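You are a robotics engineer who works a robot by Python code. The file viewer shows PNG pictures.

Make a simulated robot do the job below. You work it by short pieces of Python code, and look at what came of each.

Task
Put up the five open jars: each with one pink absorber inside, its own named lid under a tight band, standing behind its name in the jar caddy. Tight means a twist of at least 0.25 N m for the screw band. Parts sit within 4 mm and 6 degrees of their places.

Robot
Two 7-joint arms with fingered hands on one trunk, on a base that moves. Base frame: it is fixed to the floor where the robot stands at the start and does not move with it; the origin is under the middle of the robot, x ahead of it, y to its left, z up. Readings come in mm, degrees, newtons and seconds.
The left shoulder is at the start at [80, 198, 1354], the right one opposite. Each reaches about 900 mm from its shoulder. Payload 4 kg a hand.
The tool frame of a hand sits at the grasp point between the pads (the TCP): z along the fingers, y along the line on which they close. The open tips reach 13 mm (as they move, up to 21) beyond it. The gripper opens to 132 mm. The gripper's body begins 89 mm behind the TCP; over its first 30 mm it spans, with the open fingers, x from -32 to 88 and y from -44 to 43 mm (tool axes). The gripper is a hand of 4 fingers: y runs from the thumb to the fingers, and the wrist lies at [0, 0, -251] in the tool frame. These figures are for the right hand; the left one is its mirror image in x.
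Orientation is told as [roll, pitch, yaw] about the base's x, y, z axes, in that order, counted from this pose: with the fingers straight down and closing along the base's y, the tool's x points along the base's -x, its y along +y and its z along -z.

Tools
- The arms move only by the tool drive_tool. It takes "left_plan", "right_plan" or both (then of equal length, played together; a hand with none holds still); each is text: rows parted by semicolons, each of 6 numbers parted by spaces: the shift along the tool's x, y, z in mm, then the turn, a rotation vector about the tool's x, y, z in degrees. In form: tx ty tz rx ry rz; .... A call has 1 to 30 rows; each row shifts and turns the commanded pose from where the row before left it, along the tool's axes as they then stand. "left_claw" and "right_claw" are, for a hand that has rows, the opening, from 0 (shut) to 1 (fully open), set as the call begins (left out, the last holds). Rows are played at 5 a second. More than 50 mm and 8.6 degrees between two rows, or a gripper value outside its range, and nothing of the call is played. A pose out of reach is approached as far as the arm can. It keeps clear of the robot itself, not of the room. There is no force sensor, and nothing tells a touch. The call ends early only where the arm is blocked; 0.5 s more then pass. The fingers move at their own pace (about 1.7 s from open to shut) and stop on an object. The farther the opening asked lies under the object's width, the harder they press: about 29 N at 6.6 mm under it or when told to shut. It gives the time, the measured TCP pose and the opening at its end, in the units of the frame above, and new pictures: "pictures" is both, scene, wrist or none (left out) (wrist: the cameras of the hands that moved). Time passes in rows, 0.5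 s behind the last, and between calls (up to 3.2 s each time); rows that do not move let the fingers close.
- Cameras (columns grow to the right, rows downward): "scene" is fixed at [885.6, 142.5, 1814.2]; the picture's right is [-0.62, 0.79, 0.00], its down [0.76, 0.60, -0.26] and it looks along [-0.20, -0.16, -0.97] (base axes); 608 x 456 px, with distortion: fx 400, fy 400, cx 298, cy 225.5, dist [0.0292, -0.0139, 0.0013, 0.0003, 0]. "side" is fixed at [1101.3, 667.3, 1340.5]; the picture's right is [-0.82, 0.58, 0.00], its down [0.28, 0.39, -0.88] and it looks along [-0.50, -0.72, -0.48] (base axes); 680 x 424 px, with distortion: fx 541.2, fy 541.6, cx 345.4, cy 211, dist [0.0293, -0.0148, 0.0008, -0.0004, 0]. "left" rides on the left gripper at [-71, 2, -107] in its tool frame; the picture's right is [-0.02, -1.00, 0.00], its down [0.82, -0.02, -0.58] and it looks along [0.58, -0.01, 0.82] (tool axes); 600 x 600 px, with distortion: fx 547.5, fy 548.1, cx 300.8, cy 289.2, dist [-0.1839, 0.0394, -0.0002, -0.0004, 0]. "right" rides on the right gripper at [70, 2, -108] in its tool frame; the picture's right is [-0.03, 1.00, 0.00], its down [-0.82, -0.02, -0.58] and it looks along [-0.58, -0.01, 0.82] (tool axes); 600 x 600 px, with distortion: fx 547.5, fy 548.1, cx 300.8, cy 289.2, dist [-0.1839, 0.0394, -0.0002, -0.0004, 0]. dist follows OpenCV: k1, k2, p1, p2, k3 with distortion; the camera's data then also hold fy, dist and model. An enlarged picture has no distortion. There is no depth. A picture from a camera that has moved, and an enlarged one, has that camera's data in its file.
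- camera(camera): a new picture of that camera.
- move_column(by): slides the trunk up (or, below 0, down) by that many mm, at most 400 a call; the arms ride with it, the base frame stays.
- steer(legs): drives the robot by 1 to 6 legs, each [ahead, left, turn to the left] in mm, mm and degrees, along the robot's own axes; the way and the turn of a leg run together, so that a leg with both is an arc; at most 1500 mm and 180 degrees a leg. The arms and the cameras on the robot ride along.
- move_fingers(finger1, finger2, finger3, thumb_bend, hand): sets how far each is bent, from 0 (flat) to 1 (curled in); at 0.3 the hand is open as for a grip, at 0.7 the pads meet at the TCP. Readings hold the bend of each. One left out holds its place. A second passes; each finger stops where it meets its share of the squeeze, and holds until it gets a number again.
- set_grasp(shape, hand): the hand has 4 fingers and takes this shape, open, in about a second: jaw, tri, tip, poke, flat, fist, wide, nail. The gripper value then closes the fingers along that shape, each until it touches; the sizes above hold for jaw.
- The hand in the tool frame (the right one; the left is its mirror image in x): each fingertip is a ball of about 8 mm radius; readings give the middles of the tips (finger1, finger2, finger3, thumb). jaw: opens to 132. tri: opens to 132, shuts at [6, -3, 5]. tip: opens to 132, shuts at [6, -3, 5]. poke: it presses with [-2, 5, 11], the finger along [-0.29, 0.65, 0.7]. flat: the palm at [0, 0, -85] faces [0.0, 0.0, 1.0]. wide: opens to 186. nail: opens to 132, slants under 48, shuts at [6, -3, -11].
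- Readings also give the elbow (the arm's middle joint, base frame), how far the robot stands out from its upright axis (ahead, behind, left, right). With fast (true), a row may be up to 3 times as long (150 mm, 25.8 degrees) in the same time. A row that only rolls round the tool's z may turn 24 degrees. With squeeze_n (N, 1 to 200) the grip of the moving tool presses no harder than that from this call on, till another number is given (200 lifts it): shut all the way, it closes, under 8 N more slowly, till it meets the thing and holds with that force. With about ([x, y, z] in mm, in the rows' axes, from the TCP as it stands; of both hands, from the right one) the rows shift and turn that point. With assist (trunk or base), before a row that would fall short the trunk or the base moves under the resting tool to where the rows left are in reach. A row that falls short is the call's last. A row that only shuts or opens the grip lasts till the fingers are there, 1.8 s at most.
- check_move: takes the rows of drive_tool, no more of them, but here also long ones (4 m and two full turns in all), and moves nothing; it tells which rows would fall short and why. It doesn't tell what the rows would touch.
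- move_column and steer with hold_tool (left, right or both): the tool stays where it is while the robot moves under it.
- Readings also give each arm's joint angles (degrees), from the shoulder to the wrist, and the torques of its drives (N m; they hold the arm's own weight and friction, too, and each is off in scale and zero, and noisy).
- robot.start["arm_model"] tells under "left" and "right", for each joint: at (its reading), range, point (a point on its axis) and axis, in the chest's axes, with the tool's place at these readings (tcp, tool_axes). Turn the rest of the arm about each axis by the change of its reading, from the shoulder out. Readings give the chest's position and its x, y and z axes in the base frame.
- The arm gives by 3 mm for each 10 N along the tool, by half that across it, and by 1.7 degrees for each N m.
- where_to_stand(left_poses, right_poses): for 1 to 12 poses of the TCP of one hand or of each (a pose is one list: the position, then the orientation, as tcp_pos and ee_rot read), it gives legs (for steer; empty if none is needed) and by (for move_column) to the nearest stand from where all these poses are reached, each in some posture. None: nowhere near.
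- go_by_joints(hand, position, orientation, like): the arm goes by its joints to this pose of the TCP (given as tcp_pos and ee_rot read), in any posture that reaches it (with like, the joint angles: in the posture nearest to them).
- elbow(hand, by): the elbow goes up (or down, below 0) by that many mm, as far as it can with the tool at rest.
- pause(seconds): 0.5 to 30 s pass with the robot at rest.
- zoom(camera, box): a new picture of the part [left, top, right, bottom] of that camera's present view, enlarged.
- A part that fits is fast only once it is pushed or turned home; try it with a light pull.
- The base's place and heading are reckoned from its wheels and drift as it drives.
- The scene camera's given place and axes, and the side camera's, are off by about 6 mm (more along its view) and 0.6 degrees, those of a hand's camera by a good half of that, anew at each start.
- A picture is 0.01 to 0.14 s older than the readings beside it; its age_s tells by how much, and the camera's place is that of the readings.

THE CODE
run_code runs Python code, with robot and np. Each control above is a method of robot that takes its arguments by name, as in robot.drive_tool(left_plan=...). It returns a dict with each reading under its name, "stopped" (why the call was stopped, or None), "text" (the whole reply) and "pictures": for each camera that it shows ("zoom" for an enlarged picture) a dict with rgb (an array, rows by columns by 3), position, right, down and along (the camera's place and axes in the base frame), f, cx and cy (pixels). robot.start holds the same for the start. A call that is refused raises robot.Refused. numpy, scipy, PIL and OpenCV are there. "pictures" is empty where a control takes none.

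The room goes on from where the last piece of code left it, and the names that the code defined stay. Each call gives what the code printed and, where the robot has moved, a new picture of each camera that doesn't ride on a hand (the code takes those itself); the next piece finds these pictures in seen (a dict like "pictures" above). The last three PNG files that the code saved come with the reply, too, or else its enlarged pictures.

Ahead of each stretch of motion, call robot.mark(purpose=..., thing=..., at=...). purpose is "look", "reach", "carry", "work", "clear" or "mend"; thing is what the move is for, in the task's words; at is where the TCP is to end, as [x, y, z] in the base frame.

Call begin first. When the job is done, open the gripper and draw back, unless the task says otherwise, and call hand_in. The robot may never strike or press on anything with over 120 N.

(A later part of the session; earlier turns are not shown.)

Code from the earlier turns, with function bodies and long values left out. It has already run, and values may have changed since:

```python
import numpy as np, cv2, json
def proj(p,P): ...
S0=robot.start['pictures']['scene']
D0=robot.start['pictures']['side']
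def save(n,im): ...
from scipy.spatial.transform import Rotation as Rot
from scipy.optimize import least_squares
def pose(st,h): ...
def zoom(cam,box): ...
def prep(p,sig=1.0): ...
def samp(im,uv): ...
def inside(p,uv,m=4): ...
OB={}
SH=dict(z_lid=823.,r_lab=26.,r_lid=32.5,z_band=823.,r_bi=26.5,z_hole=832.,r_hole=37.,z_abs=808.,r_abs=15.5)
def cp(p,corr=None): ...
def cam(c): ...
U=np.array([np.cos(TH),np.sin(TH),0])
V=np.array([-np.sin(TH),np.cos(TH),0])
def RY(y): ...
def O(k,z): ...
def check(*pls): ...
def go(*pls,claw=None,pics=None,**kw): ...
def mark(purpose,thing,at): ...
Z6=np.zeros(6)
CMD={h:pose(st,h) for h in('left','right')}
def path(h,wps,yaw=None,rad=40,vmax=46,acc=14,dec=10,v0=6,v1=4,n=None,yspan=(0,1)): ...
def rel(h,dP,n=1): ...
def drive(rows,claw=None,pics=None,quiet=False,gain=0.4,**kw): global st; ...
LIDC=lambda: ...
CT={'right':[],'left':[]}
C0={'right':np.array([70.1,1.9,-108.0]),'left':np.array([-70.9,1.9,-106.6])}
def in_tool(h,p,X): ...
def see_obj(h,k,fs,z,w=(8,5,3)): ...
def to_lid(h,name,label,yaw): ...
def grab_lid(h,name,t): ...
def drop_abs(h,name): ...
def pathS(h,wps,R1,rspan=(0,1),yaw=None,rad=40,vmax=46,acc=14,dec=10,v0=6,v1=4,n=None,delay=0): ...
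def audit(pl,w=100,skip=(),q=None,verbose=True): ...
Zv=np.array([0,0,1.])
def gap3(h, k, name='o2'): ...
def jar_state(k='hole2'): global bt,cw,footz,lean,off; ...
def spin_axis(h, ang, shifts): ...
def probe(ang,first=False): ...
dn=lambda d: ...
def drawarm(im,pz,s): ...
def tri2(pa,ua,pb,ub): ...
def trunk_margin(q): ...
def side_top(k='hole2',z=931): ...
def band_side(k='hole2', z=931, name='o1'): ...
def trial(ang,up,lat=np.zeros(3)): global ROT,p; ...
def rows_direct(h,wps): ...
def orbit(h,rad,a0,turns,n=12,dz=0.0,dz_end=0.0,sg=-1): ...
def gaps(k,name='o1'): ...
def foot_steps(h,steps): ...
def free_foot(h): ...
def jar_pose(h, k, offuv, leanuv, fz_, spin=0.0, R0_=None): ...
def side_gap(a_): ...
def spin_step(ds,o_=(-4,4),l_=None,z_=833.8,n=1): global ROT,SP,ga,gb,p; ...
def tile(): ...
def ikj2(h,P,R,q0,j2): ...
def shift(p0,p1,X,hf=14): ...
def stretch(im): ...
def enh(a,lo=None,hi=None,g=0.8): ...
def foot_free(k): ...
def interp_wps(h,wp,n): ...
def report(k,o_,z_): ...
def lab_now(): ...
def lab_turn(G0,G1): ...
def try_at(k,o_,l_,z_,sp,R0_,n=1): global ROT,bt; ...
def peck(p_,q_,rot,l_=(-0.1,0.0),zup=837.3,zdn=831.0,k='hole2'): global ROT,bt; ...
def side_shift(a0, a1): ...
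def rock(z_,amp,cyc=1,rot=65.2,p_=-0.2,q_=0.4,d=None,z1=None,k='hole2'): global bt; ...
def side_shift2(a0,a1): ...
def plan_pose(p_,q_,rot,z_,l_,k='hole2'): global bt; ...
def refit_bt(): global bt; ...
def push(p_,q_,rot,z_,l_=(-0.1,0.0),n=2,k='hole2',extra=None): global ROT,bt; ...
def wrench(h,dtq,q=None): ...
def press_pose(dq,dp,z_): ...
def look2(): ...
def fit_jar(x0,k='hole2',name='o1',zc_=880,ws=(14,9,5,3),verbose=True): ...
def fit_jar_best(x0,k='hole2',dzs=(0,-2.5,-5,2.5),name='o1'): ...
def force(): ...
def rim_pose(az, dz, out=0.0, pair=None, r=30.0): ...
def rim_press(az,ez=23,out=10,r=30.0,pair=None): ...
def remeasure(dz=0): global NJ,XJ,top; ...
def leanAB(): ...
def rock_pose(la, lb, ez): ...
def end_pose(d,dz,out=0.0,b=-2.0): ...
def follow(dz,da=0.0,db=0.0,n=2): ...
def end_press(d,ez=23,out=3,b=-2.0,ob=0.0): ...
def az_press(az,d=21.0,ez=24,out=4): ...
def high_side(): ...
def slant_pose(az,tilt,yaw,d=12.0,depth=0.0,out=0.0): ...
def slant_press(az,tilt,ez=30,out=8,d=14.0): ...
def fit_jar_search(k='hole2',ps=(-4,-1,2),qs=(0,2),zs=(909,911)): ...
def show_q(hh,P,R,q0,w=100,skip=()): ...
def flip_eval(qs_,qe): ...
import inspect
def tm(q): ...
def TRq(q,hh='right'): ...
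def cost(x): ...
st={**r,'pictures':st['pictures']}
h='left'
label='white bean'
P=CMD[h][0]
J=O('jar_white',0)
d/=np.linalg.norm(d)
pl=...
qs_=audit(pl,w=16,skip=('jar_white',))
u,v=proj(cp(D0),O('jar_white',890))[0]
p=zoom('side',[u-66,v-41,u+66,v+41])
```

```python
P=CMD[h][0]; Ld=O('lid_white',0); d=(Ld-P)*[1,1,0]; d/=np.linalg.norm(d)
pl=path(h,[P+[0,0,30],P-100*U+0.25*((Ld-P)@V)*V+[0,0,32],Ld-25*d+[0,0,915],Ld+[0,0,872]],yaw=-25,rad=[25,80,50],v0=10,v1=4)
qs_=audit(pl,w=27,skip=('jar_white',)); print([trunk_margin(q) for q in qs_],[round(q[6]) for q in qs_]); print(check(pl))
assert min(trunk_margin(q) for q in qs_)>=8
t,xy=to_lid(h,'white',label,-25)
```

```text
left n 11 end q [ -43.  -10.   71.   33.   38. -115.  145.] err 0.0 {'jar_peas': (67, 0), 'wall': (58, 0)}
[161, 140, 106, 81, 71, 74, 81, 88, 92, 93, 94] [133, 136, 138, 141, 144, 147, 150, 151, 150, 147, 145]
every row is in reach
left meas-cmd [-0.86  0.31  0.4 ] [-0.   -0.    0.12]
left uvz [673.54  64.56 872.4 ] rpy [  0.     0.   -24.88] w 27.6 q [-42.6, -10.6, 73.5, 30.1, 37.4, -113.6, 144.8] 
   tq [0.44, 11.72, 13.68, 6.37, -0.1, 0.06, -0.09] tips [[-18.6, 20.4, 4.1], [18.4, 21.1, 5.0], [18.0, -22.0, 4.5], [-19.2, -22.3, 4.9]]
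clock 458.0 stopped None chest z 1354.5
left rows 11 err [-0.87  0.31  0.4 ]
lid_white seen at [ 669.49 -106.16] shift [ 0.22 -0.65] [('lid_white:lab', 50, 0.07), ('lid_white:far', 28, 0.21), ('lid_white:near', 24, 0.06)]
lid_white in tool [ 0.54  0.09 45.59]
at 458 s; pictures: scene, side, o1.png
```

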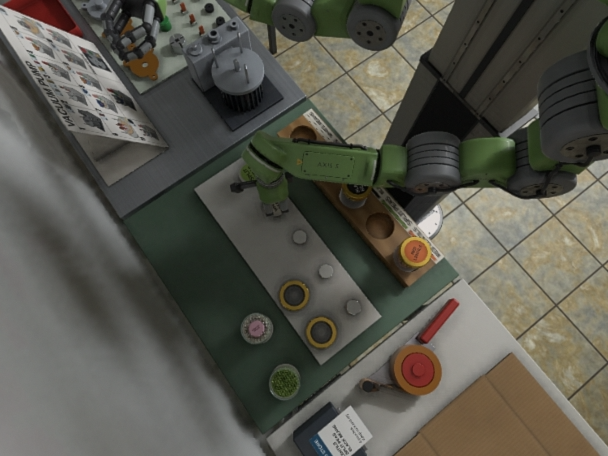

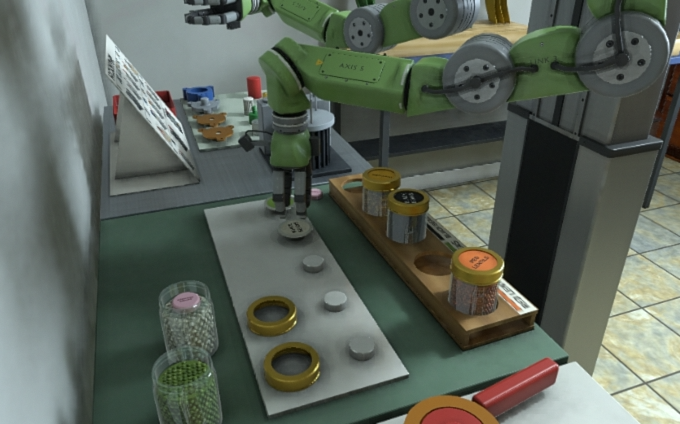

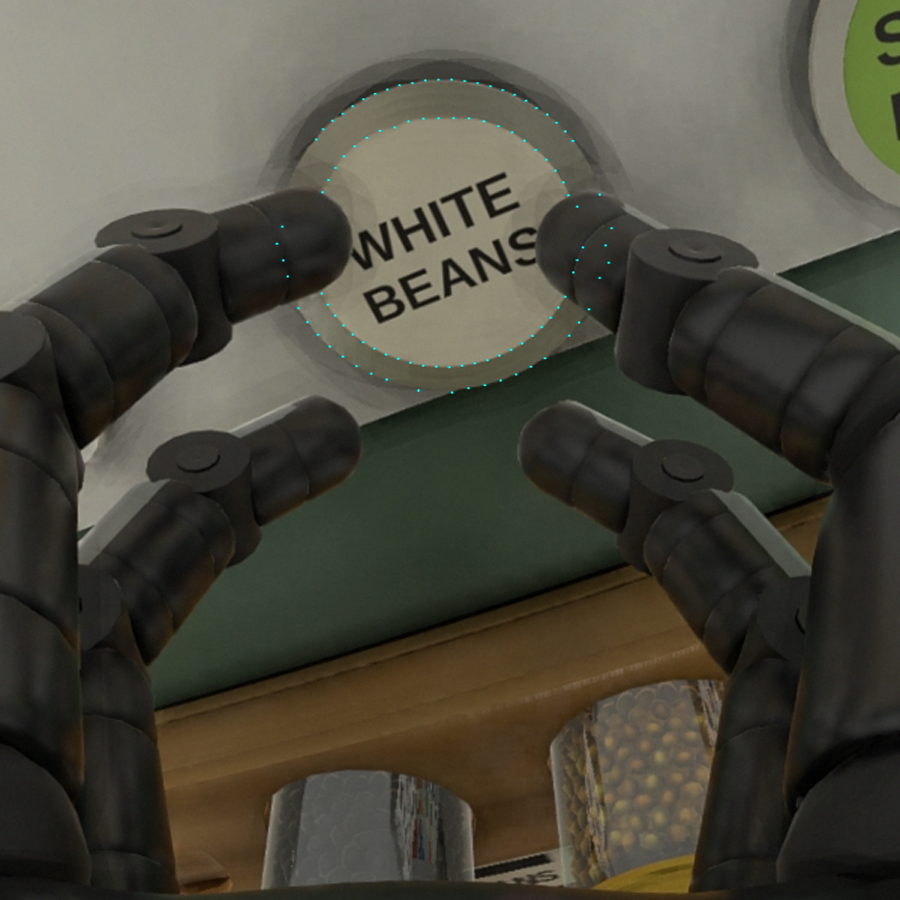

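```python
lt=grab_lid(h,'white',t)
print(st['left_fingertips'])
```

```text
left meas-cmd [-0.01  0.72 -0.15] [-0.06 -0.08  0.05]
left uvz [673.44  65.78 829.9 ] rpy [  0.    -0.1  -24.88] w 37.5 q [-42.6, -8.4, 66.6, 29.5, 33.6, -106.0, 141.0] 
   tq [0.34, 11.76, 13.24, 5.85, -0.08, -0.06, -0.01] tips [[-17.9, 20.4, 3.4], [18.6, 19.9, 1.9], [18.5, -19.6, 1.6], [-17.9, -23.7, 2.3]]
clock 461.0 stopped None chest z 1354.5
held: centre in tool [-0.56 -0.92  4.36] tilt in tool (deg) [-5.61 -6.96] world [ 668.46 -105.08  825.54] world tilt [-0.14 -8.88] med px 0.89 n 52
lid in tool [ 1.07 -0.83  4.71]
Traceback (most recent call last):
  File "code287", line 1, in <module>
    lt=grab_lid(h,'white',t)
  File "code72", line 7, in grab_lid
    lt=in_tool(h,p,c_); print('lid in tool',lt); assert 46<st[h+'_grip_width']<58 and np.abs(nt[:2]).max()<0.04
                                                        ^^^^^^^^^^^^^^^^^^^^^^^^^^^^^^^^^^^^^^^^^^^^^^^^^^^^^^^
AssertionError
at 461 s; pictures: scene, side, o2.png
```

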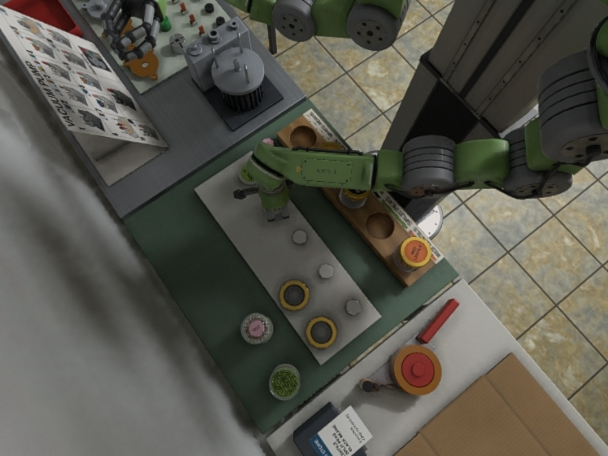

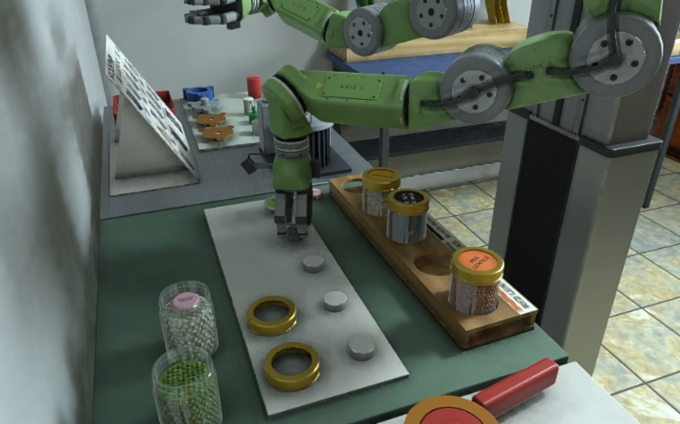

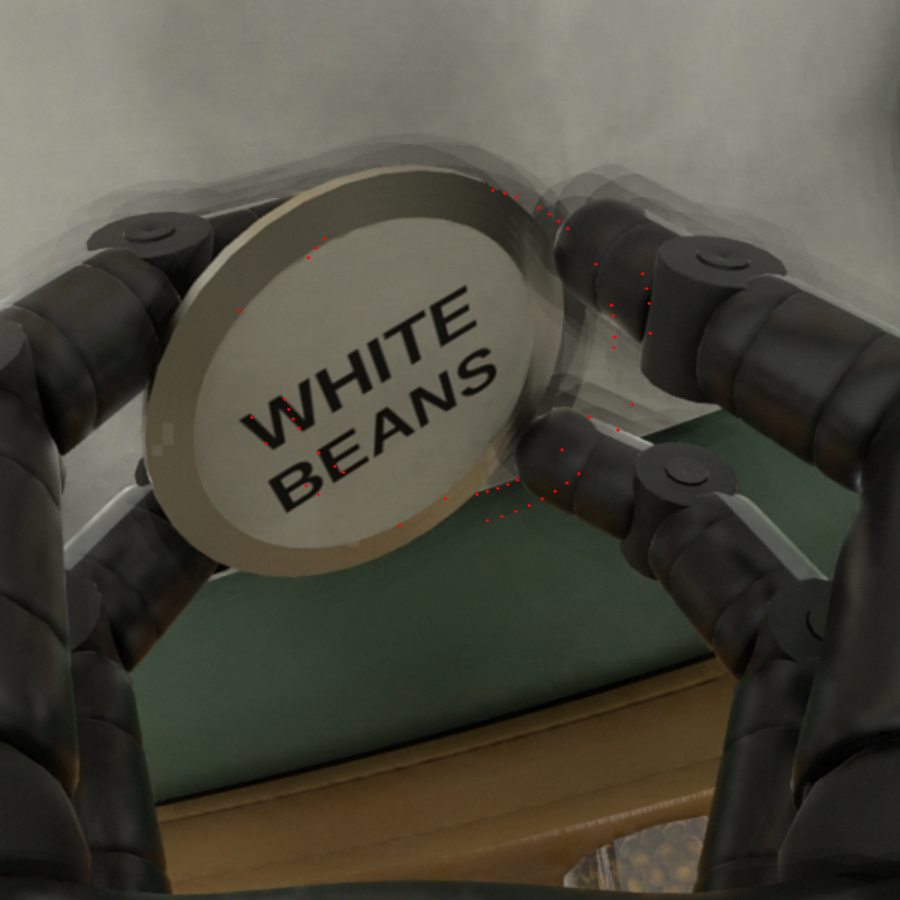

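```python
p=cam(h); save('o1',np.clip(cv2.resize(p['rgb'],None,fx=1.5,fy=1.5)*1.5,0,255).astype(np.uint8))
u,v=proj(cp(D0),O('lid_white',830))[0]; a_=zoom('side',[u-57,v-36,u+57,v+36])
u,v=proj(cp(S0),O('lid_white',830))[0]; b_=zoom('scene',[u-50,v-38,u+50,v+38])
save('o2',np.clip(a_['rgb']*1.8,0,255).astype(np.uint8)); save('o3',np.clip(b_['rgb']*1.8,0,255).astype(np.uint8))
r=robot.camera(camera='left'); print(r['text'])
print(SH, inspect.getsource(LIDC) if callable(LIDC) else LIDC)
```

```text
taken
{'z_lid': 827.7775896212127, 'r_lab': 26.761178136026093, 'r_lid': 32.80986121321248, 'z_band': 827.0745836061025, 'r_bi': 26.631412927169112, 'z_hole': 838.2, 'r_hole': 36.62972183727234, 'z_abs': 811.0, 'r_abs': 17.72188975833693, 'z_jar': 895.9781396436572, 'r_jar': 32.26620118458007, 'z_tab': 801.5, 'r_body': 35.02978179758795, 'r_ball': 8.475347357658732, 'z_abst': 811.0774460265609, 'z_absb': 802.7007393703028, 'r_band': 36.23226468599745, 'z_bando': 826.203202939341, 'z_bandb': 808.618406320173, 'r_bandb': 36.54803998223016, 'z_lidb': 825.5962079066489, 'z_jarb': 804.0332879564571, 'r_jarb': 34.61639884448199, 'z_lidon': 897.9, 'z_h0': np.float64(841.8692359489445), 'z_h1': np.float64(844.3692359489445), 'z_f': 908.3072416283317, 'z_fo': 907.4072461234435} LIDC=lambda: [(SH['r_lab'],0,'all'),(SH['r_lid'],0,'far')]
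at 461 s; pictures: o1.png, o2.png, o3.png
```

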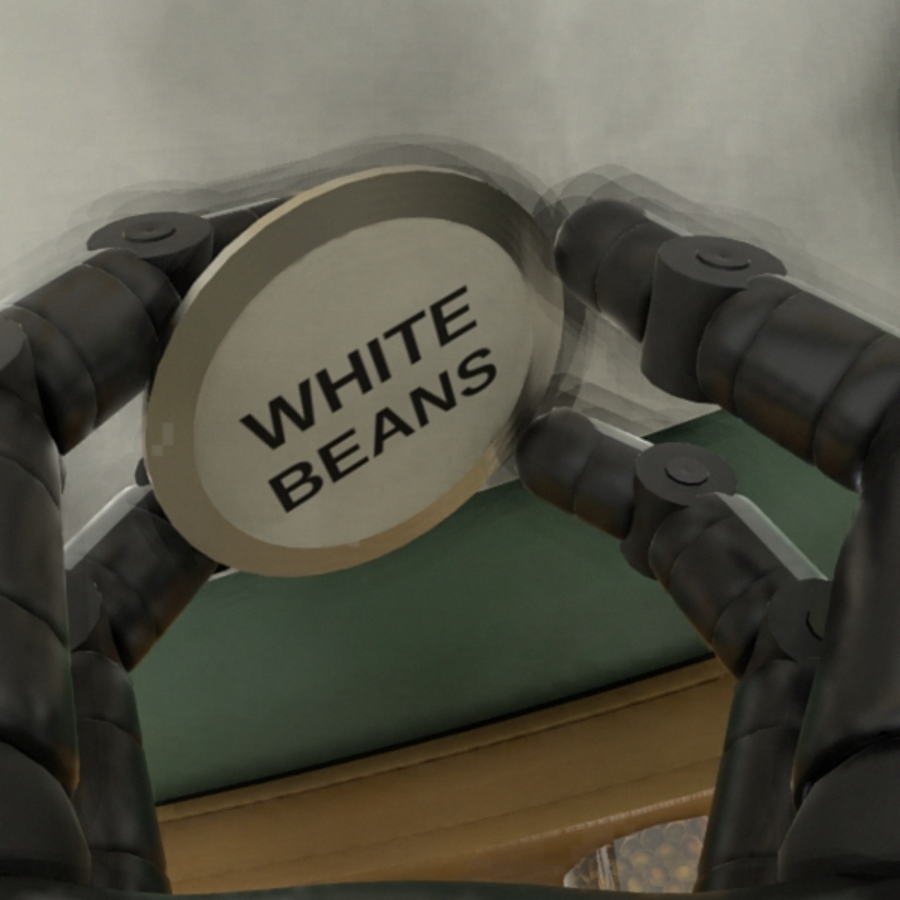

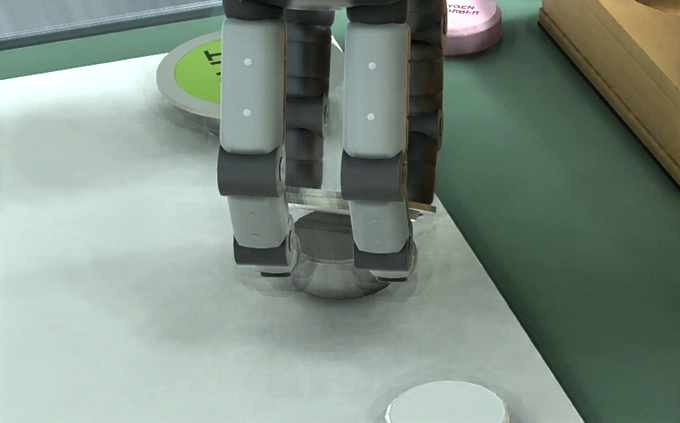

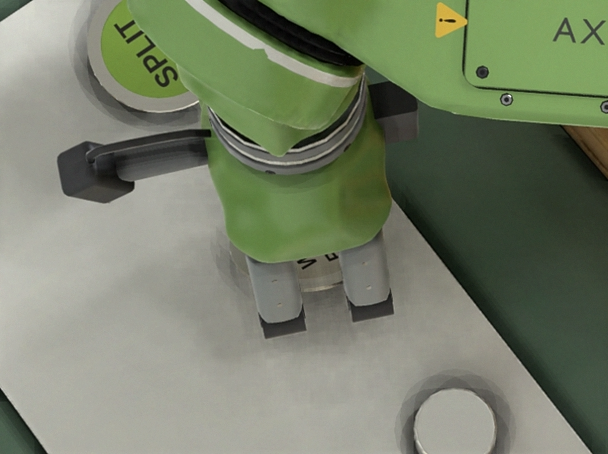

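```python
def fit_disc(p,x0,circs,w=(25,15,8,4,3)):
    q=cp(p); im=prep(p); x=np.array(x0,float)
    def pts(x,r,dz,t):
        Rt=Rot.from_rotvec([x[3],x[4],0]).as_matrix()
        return x[:3]+np.stack([r*np.cos(t),r*np.sin(t),np.full(len(t),dz)],1)@Rt.T
    for ww in w:
        M=[]
        for r,dz in circs:
            t=np.linspace(0,2*np.pi,120,endpoint=False)
            uv=proj(q,pts(x,r,dz,t)); tg=proj(q,pts(x,r,dz,t+.01))-uv; n=np.stack([tg[:,1],-tg[:,0]],1); n/=np.linalg.norm(n,axis=1)[:,None]
            s=np.arange(-ww,ww+.01,.25); Pp=uv[:,None]+n[:,None]*s[None,:,None]
            g=np.linalg.norm(samp(im,Pp+n[:,None]*.7)-samp(im,Pp-n[:,None]*.7),axis=-1)/1.4; i=g.argmax(1)
            ok=(i>0)&(i<len(s)-1)&(g.max(1)>1.5)&inside(p,uv)
            M.append((r,dz,t[ok],Pp[np.arange(len(t)),i][ok],n[ok]))
        def f(y): return np.concatenate([((proj(q,pts(y,r,dz,t))-uv)*n).sum(1) for r,dz,t,uv,n in M])
        s_=least_squares(f,x,loss='cauchy',f_scale=max(0.5,ww/6),x_scale=[1,1,1,.03,.03]); x=s_.x
    im2=np.clip(cv2.resize(p['rgb'],None,fx=1.5,fy=1.5)*1.4,0,255).astype(np.uint8)
    for r,dz,t,uv,n in M:
        for u,v in (proj(q,pts(x,r,dz,t))+.5)*1.5-.5: cv2.circle(im2,(int(u*16),int(v*16)),16,(255,0,0),-1,cv2.LINE_AA,4)
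    return x,float(np.median(np.abs(s_.fun))),im2
P,R=pose(st,h); q=cp(p)
lab=np.array([[415,218],[505,255],[530,340],[500,430],[420,505],[310,547],[230,520],[195,440],[230,330],[310,245]])/1.5
n0=Rot.from_rotvec(np.radians(28)*R[:,0]*-1).apply([0,0,1]); 
best=None
for sg in (1,-1):
    n0=Rot.from_rotvec(sg*np.radians(28)*R[:,0]).apply([0,0,1]); rv=np.cross(Zv,n0); rv=rv/np.linalg.norm(rv)*np.radians(28)
    def f(x):
        t_=np.linspace(0,2*np.pi,360); X=x[:3]+np.stack([26.76*np.cos(t_),26.76*np.sin(t_),0*t_],1)@Rot.from_rotvec([x[3],x[4],0]).as_matrix().T
        uv=proj(q,X); return np.linalg.norm(uv[None]-lab[:,None],axis=2).min(1)
    s_=least_squares(f,np.r_[P+R@[0,8,-8],rv[:2]],x_scale=[1,1,1,.03,.03])
    x,m,im=fit_disc(p,s_.x,[(SH['r_lab'],0),(SH['r_lid'],0)],w=(6,4,3))
    nr=Rot.from_rotvec([x[3],x[4],0]).apply([0,0,1])
    print(sg,s_.cost,m,'centre in tool',in_tool(h,p,x[:3]),'normal in tool',R.T@nr,np.degrees(np.arccos(nr[2])),'world',x[:3],x[:2]-OB['lid_white'])
    if best is None or m<best[0]: best=(m,x,im)
save('o1',best[2]); xl=best[1]
print(st['left_fingertips'],st['left_bend'],R.T@(O('lid_white',827.8)-P))
```

```text
1 9.76759114150022 0.31792236362307846 centre in tool [ -0.94   9.   -10.9 ] normal in tool [ 0.08 -0.54 -0.84] 33.22448397452316 world [676.22 -98.71 841.16] [6.95 6.8 ]
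-1 9.790047337276265 0.30557515114542505 centre in tool [ -0.94   9.01 -10.91] normal in tool [ 0.08 -0.54 -0.84] 33.24403235782298 world [676.22 -98.71 841.17] [6.95 6.8 ]
[[-17.9, 20.4, 3.4], [18.6, 19.9, 1.9], [18.5, -19.6, 1.6], [-17.9, -23.7, 2.3]] [0.64, 0.64, 0.63, 0.58] [-1.47 -0.75  2.1 ]
at 461 s; pictures: o1.png
```

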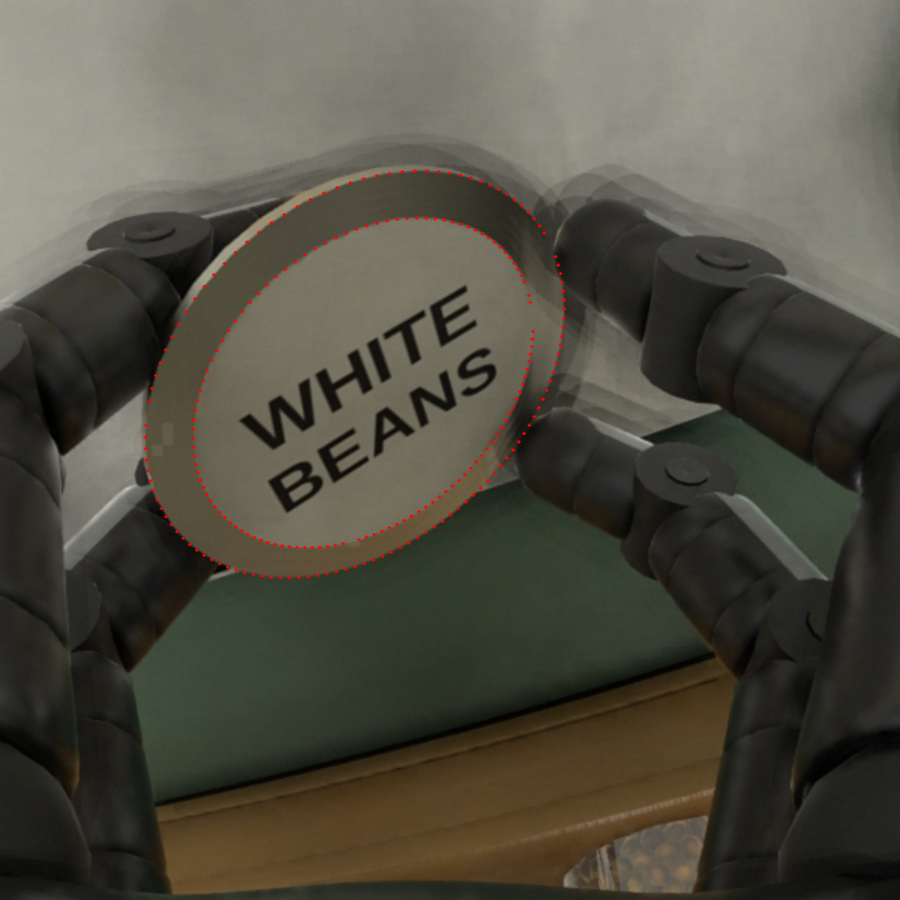

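```python
ims=[]
for camn,P0 in (('side',D0),('scene',S0)):
    u,v=proj(cp(P0),O('lid_lentil',818))[0]; hw=(28,18) if camn=='side' else (16,12)
    pz=zoom(camn,[u-hw[0]*2,v-hw[1]*2,u+hw[0]*2,v+hw[1]*2]); im=np.clip(pz['rgb']*1.5,0,255).astype(np.uint8); t_=np.linspace(0,2*np.pi,40)
    for r_,z_,col in ((16,824.5,(255,0,0)),(16,808.3,(0,0,255))):
        for uu,vv in proj(cp(pz),O('lid_lentil',z_)+np.stack([r_*np.cos(t_),r_*np.sin(t_),0*t_],1)): cv2.circle(im,(int(uu*16),int(vv*16)),16,col,-1,cv2.LINE_AA,4)
    ims.append(cv2.resize(im,(int(im.shape[1]*480/im.shape[0]),480)))
save('o1',np.hstack(ims))
u,v=proj(cp(D0),O('lid_peas',822))[0]; a_=zoom('side',[u-57,v-36,u+57,v+36]); save('o2',cv2.resize(np.clip(a_['rgb']*1.8,0,255).astype(np.uint8),None,fx=1.8,fy=1.8,interpolation=cv2.INTER_CUBIC))
```

```text
at 461 s; pictures: o1.png, o2.png
```

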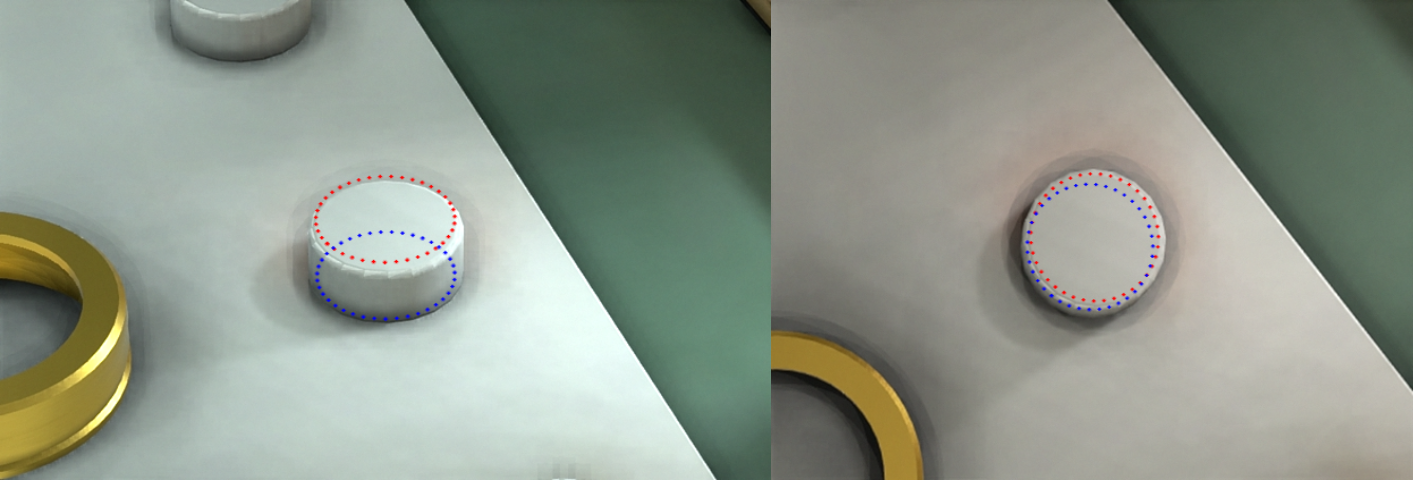

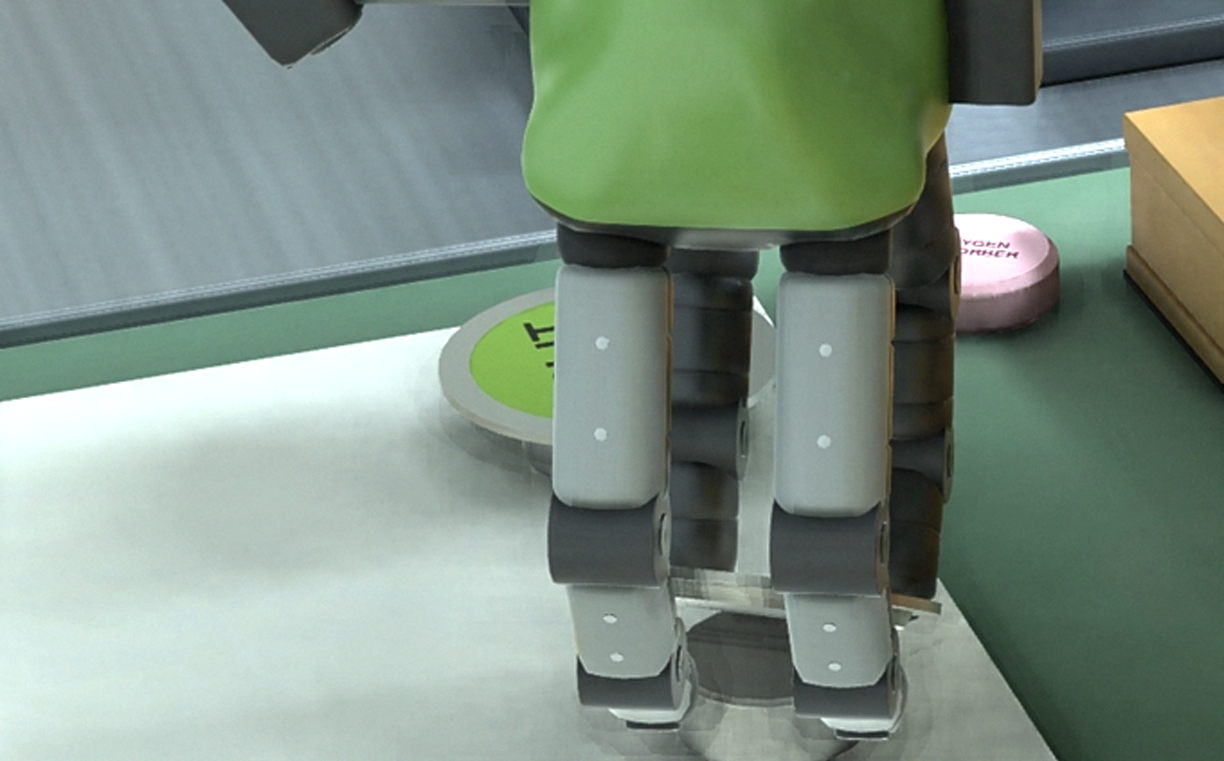

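```python
mark('mend','white bean lid, tipped in the fingers',pose(st,h)[0])
r=robot.move_fingers(finger3=0.52,thumb_bend=0.52,hand='left'); st={**r,'pictures':{}}
print(st['left_fingertips'],st['left_bend'],st['left_tcp_pos'])
def lid_now(x0,w=(25,15,8,4,3)):
    p=cam(h); st['pictures'][h]=p; P,R=pose(st,h)
    x,m,im=fit_disc(p,x0,[(SH['r_lab'],0),(SH['r_lid'],0)],w=w); nr=Rot.from_rotvec([x[3],x[4],0]).apply([0,0,1]); save('o1',im)
    print('med %.2f'%m,'centre in tool',in_tool(h,p,x[:3]),'normal in tool',R.T@nr,'tilt %.1f'%np.degrees(np.arccos(nr[2])),'world z %.1f'%x[2],'off stand (tool axes)',(R.T@(x[:3]-O('lid_white',x[2])))[:2])
    return x
xl=lid_now(xl)
```

```text
[[-17.9, 20.2, 5.7], [17.8, 21.3, 5.0], [17.6, -35.9, 6.1], [-17.7, -37.1, 6.5]] [0.63, 0.62, 0.53, 0.53] [668.6, -104.0, 829.9]
med 0.26 centre in tool [ 0.13  5.59 -8.74] normal in tool [ 0.07 -0.48 -0.87] tilt 29.1 world z 839.0 off stand (tool axes) [0.06 6.33]
at 462 s; pictures: scene, side, o1.png
```

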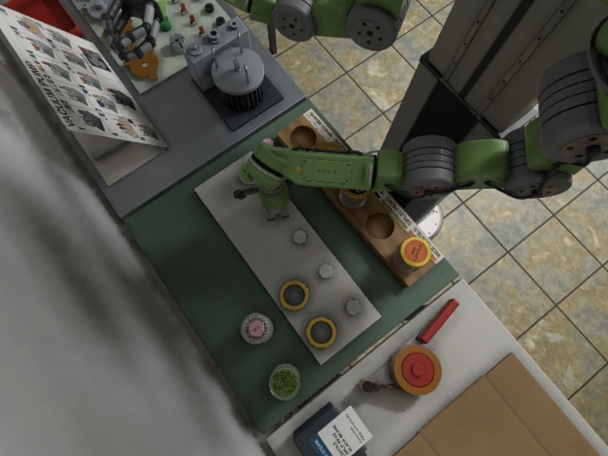

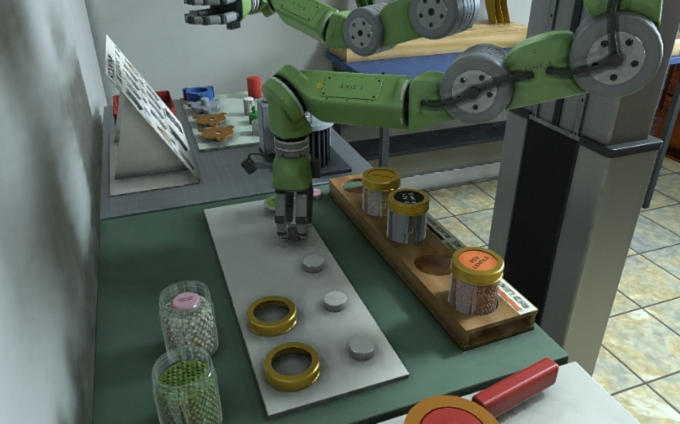

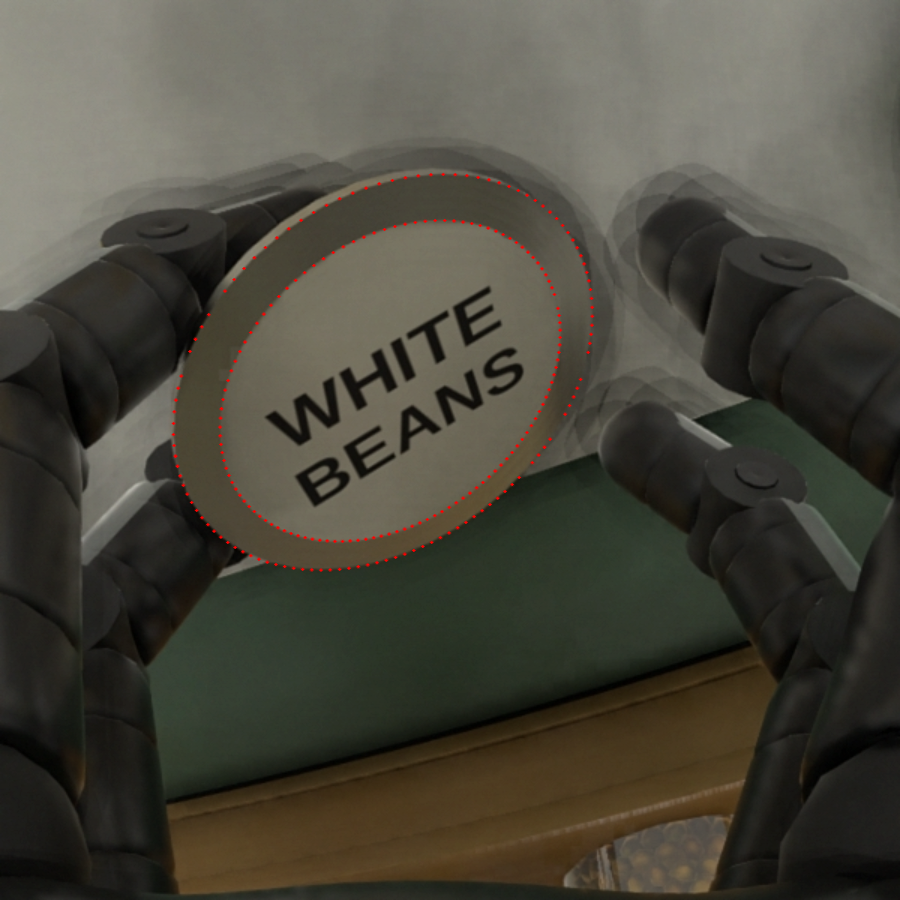

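```python
drive({h:rel(h,[0,0,-6.0],3)},gain=0.2,quiet=True); print(st['left_tcp_pos'],st['left_fingertips'])
xl=lid_now(xl+np.array([0,0,-3,0,0]))
```

```text
[668.2, -105.5, 824.0] [[-17.9, 20.2, 5.7], [17.8, 21.3, 5.0], [17.5, -36.0, 6.7], [-17.7, -37.1, 6.5]]
med 1.08 centre in tool [ -2.32   3.79 -13.93] normal in tool [ 0.1  -0.61 -0.78] tilt 38.5 world z 837.9 off stand (tool axes) [-2.65  3.9 ]
at 463 s; pictures: scene, side, o1.png
```

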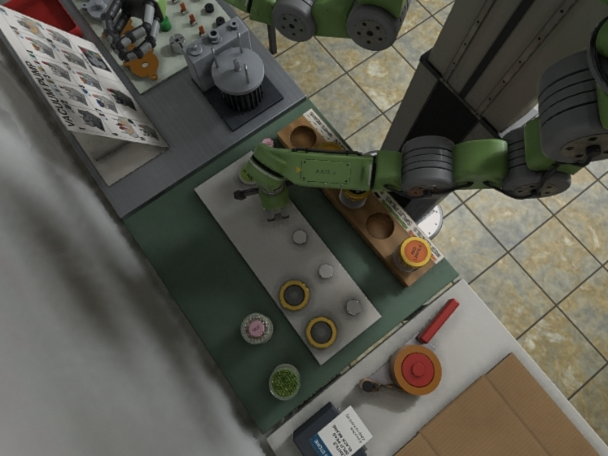

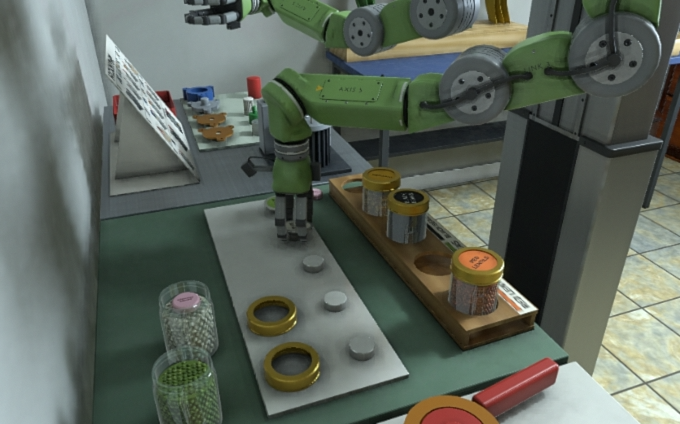

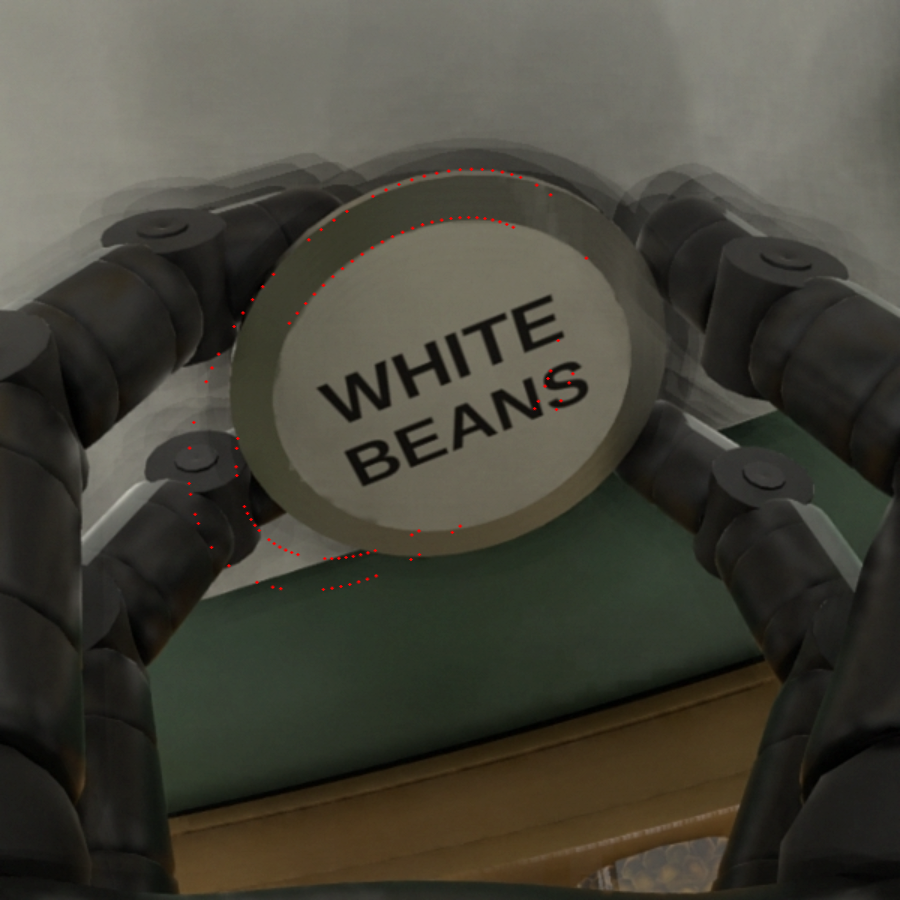

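```python
P,R=pose(st,h)
n0=R@np.array([0,-np.sin(np.radians(12)),-np.cos(np.radians(12))]); rv=np.cross(Zv,n0)
xl=lid_now(np.r_[P+R@[-1,-1,-7],rv[:2]],w=(14,8,4,3))
```

```text
med 0.27 centre in tool [ 1.33 -2.22 -5.57] normal in tool [ 0.01 -0.21 -0.98] tilt 12.0 world z 829.5 off stand (tool axes) [ 1.01 -2.12]
at 463 s; pictures: o1.png
```

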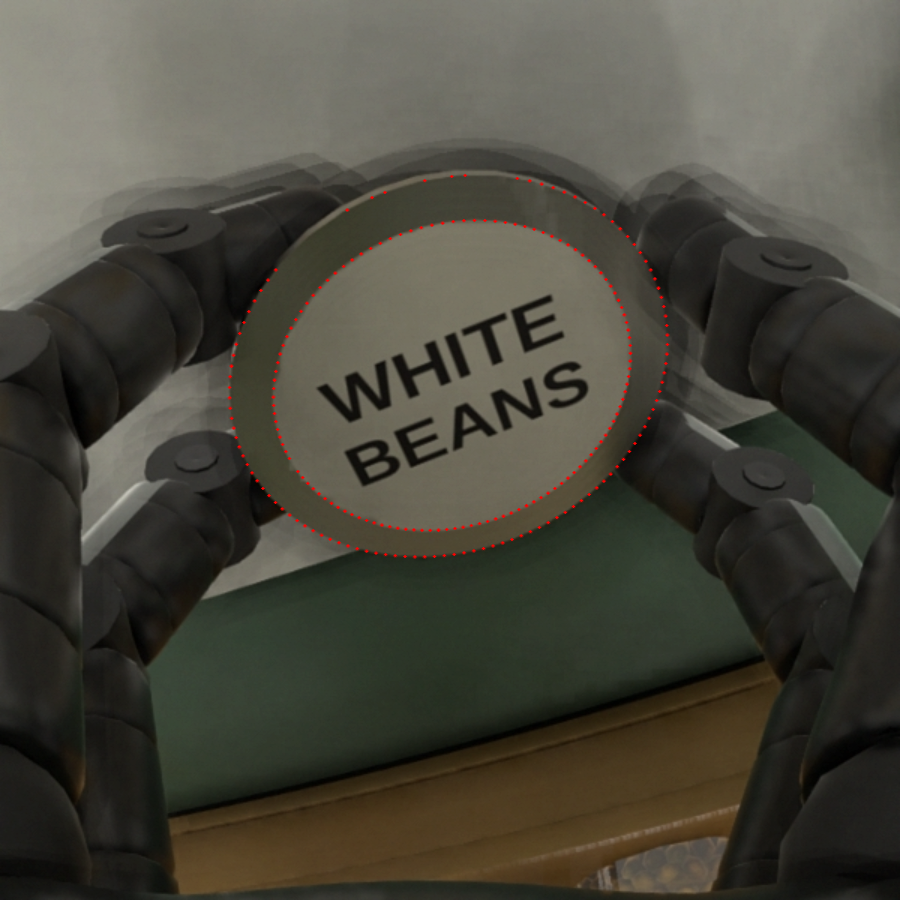

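```python
drive({h:[Z6]*4+rel(h,[0,0,7.3],2)},claw={h:76},gain=0.3,quiet=True); print(st['left_tcp_pos'],st['left_fingertips'],CMD[h][0])
P,R=pose(st,h)
xl=lid_now(np.r_[O('lid_white',827.8),0,0],w=(20,10,5,3))
```

```text
[669.5, -103.9, 830.8] [[-18.7, 46.5, 5.3], [18.4, 45.2, 5.2], [18.1, -45.7, 5.1], [-18.1, -45.5, 6.3]] [ 668.82 -104.5   831.16]
med 0.42 centre in tool [ 1.07 -1.75  4.92] normal in tool [-0.   -0.01 -1.  ] tilt 0.3 world z 826.2 off stand (tool axes) [ 1.65 -1.23]
at 465 s; pictures: scene, side, o1.png
```

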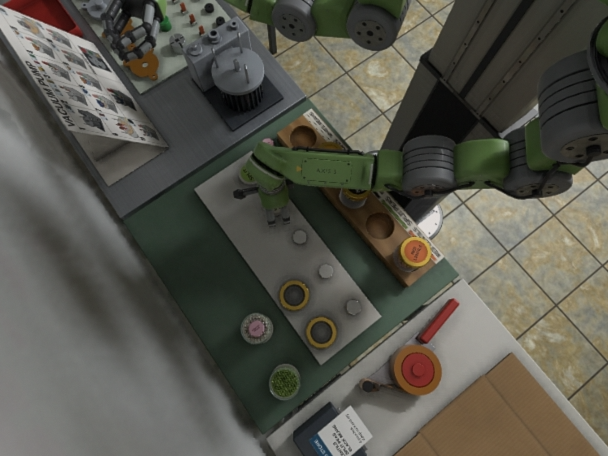

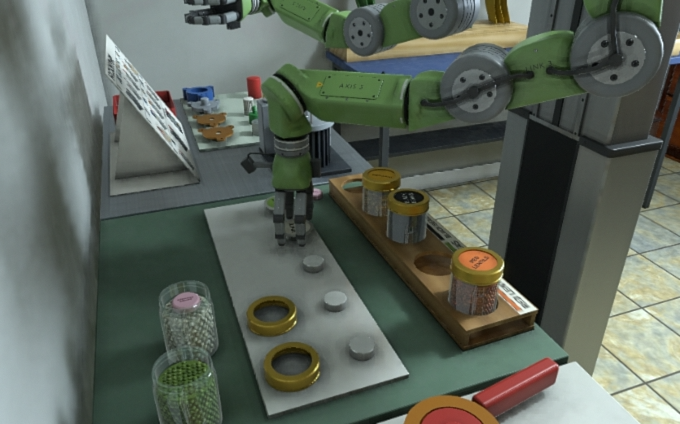

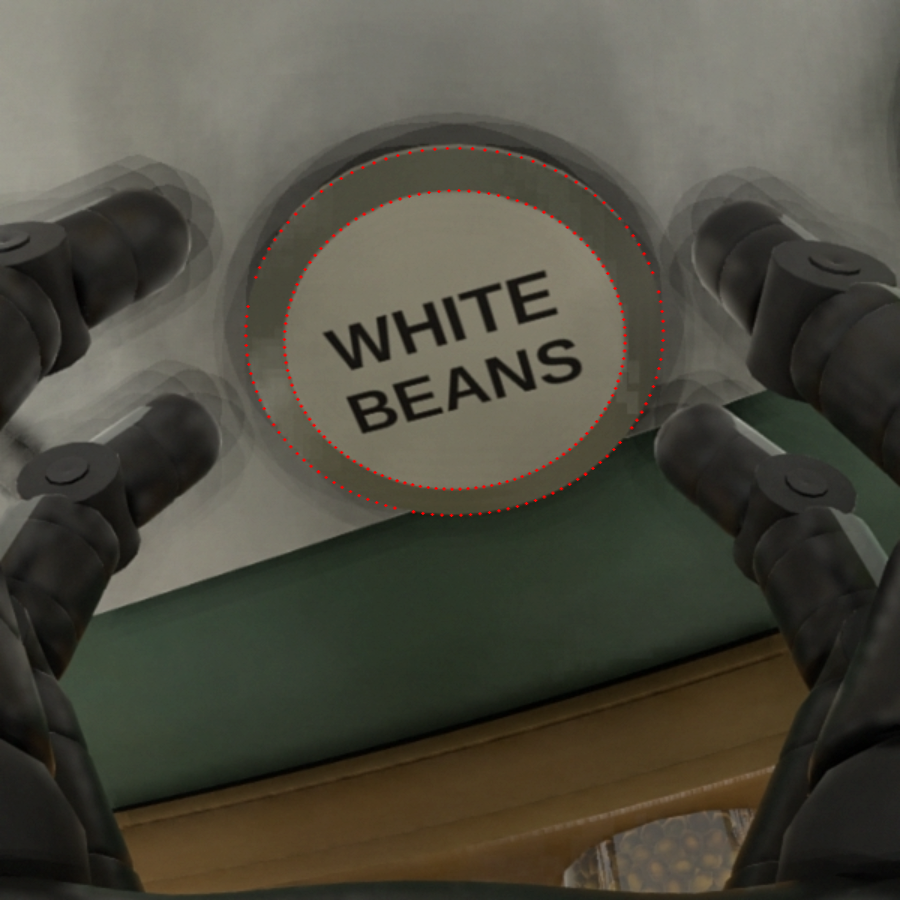

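```python
def fit_cam_tips(h,p,tips,rb=8.475,name='o2'):
    A0=np.mean([a_ for _,a_ in CT[h]],0); q=cp(p); im=prep(p); tips=np.array(tips,float); x=C0[h].copy()
    def sil(x,T,ang):
        d=T-x; L=np.linalg.norm(d); d/=L; e1=np.array([0,-np.sign(T[1]),0.]); e1-=d*(e1@d); e1/=np.linalg.norm(e1); e2=np.cross(d,e1)
        if e2@np.array([-np.sign(x[0]),0,0])>0: e2=-e2
        X=T-d*rb**2/L+rb*np.sqrt(1-rb**2/L**2)*(np.cos(ang)[:,None]*e1+np.sin(ang)[:,None]*e2)
        return proj(q,p['position']+((X-x)@A0)@p['A'].T)
    ang=np.radians(np.linspace(-35,85,25))
    for ww in (9,5,3):
        M=[]
        for T in tips:
            uv=sil(x,T,ang); tg=sil(x,T,ang+.01)-uv; n=np.stack([tg[:,1],-tg[:,0]],1); n/=np.linalg.norm(n,axis=1)[:,None]
            s=np.arange(-ww,ww+.01,.25); Pp=uv[:,None]+n[:,None]*s[None,:,None]
            g=np.linalg.norm(samp(im,Pp+n[:,None]*.7)-samp(im,Pp-n[:,None]*.7),axis=-1); i=g.argmax(1)
            M.append((T,Pp[np.arange(len(ang)),i],n))
        f=lambda y:np.concatenate([((sil(y,T,ang)-uv)*n).sum(1) for T,uv,n in M])
        s_=least_squares(f,x,loss='soft_l1',f_scale=1.5); x=s_.x
    i2=np.clip(cv2.resize(p['rgb'],None,fx=1.5,fy=1.5)*1.5,0,255).astype(np.uint8)
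    for T,uv,n in M:
        for u,v in (sil(x,T,ang)+.5)*1.5-.5: cv2.circle(i2,(int(u*16),int(v*16)),16,(255,0,0),-1,cv2.LINE_AA,4)
    save(name,i2); print(h,'camera in tool',x,'med px',np.median(np.abs(s_.fun))); return x
p=st['pictures'][h]; cp(p)
xc=fit_cam_tips(h,p,st['left_fingertips'])
print('lid in tool with it',xc-C0[h]+in_tool(h,p,xl[:3]))
print(np.mean([c_ for c_,_ in CT['left']],0),np.mean([c_ for c_,_ in CT['right']],0),len(CT['left']))
```

```text
left camera in tool [ -71.36    1.53 -104.9 ] med px 1.7634508932558397
lid in tool with it [ 0.61 -2.12  6.62]
[ -71.87    1.44 -107.06] [  70.18    1.6  -107.89] 5
at 465 s; pictures: o2.png
```

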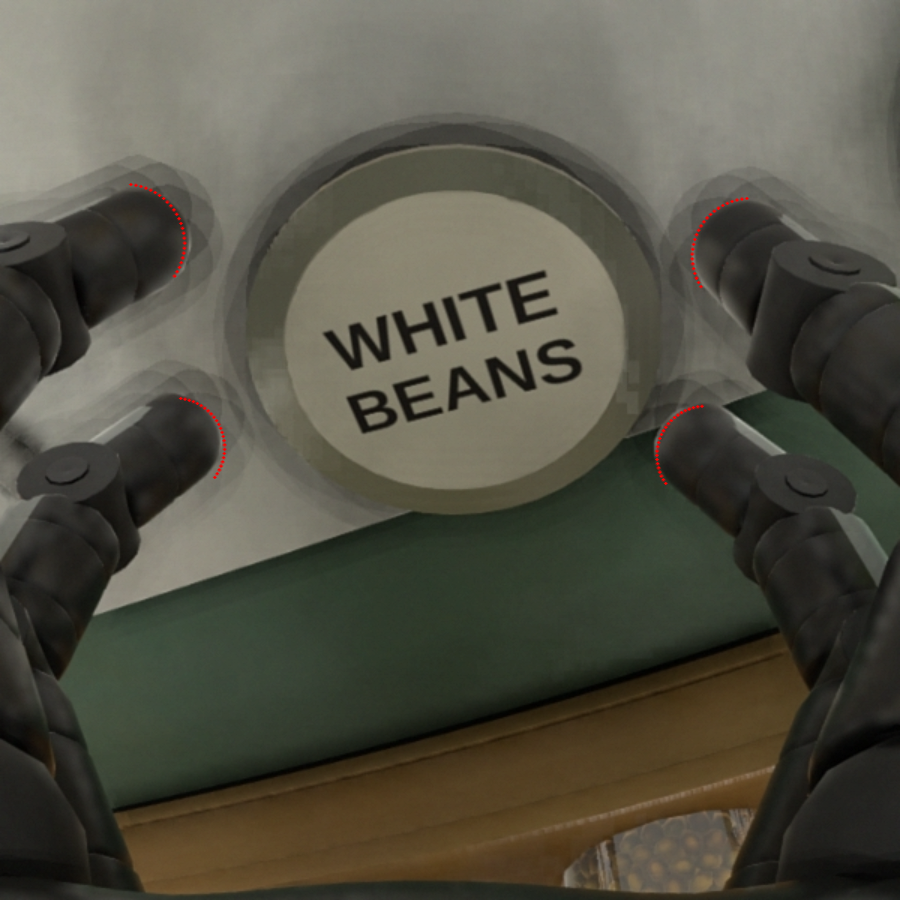

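```python
P,R=pose(st,h)
u,v=proj(cp(D0),O('lid_white',827))[0]; a_=zoom('side',[u-57,v-36,u+57,v+36]); qa_=cp(a_)
im=np.clip(a_['rgb']*1.8,0,255).astype(np.uint8)[110:330,200:480]; s=4.5
im=cv2.resize(im,None,fx=s,fy=s,interpolation=cv2.INTER_CUBIC); raw=im.copy()
def dot(uv,col):
    for uu,vv in (uv-[200,110]+.5)*s-.5: cv2.circle(im,(int(uu*16),int(vv*16)),20,col,-1,cv2.LINE_AA,4)
t_=np.linspace(0,2*np.pi,60); lc=P+R@np.array([0.8,-1.9,0]); lc[2]=827.8
dot(proj(qa_,lc+np.stack([32.8*np.cos(t_),32.8*np.sin(t_),0*t_],1)),(255,0,0))
for T in st['left_fingertips']:
    X=P+R@np.array(T); t2=np.linspace(0,2*np.pi,30)
    dot(proj(qa_,X+8.3*(np.cos(t2)[:,None]*qa_['right']+np.sin(t2)[:,None]*qa_['down'])),(0,255,255))
save('o1',im); save('o2',raw)
```

```text
at 465 s; pictures: o1.png, o2.png
```

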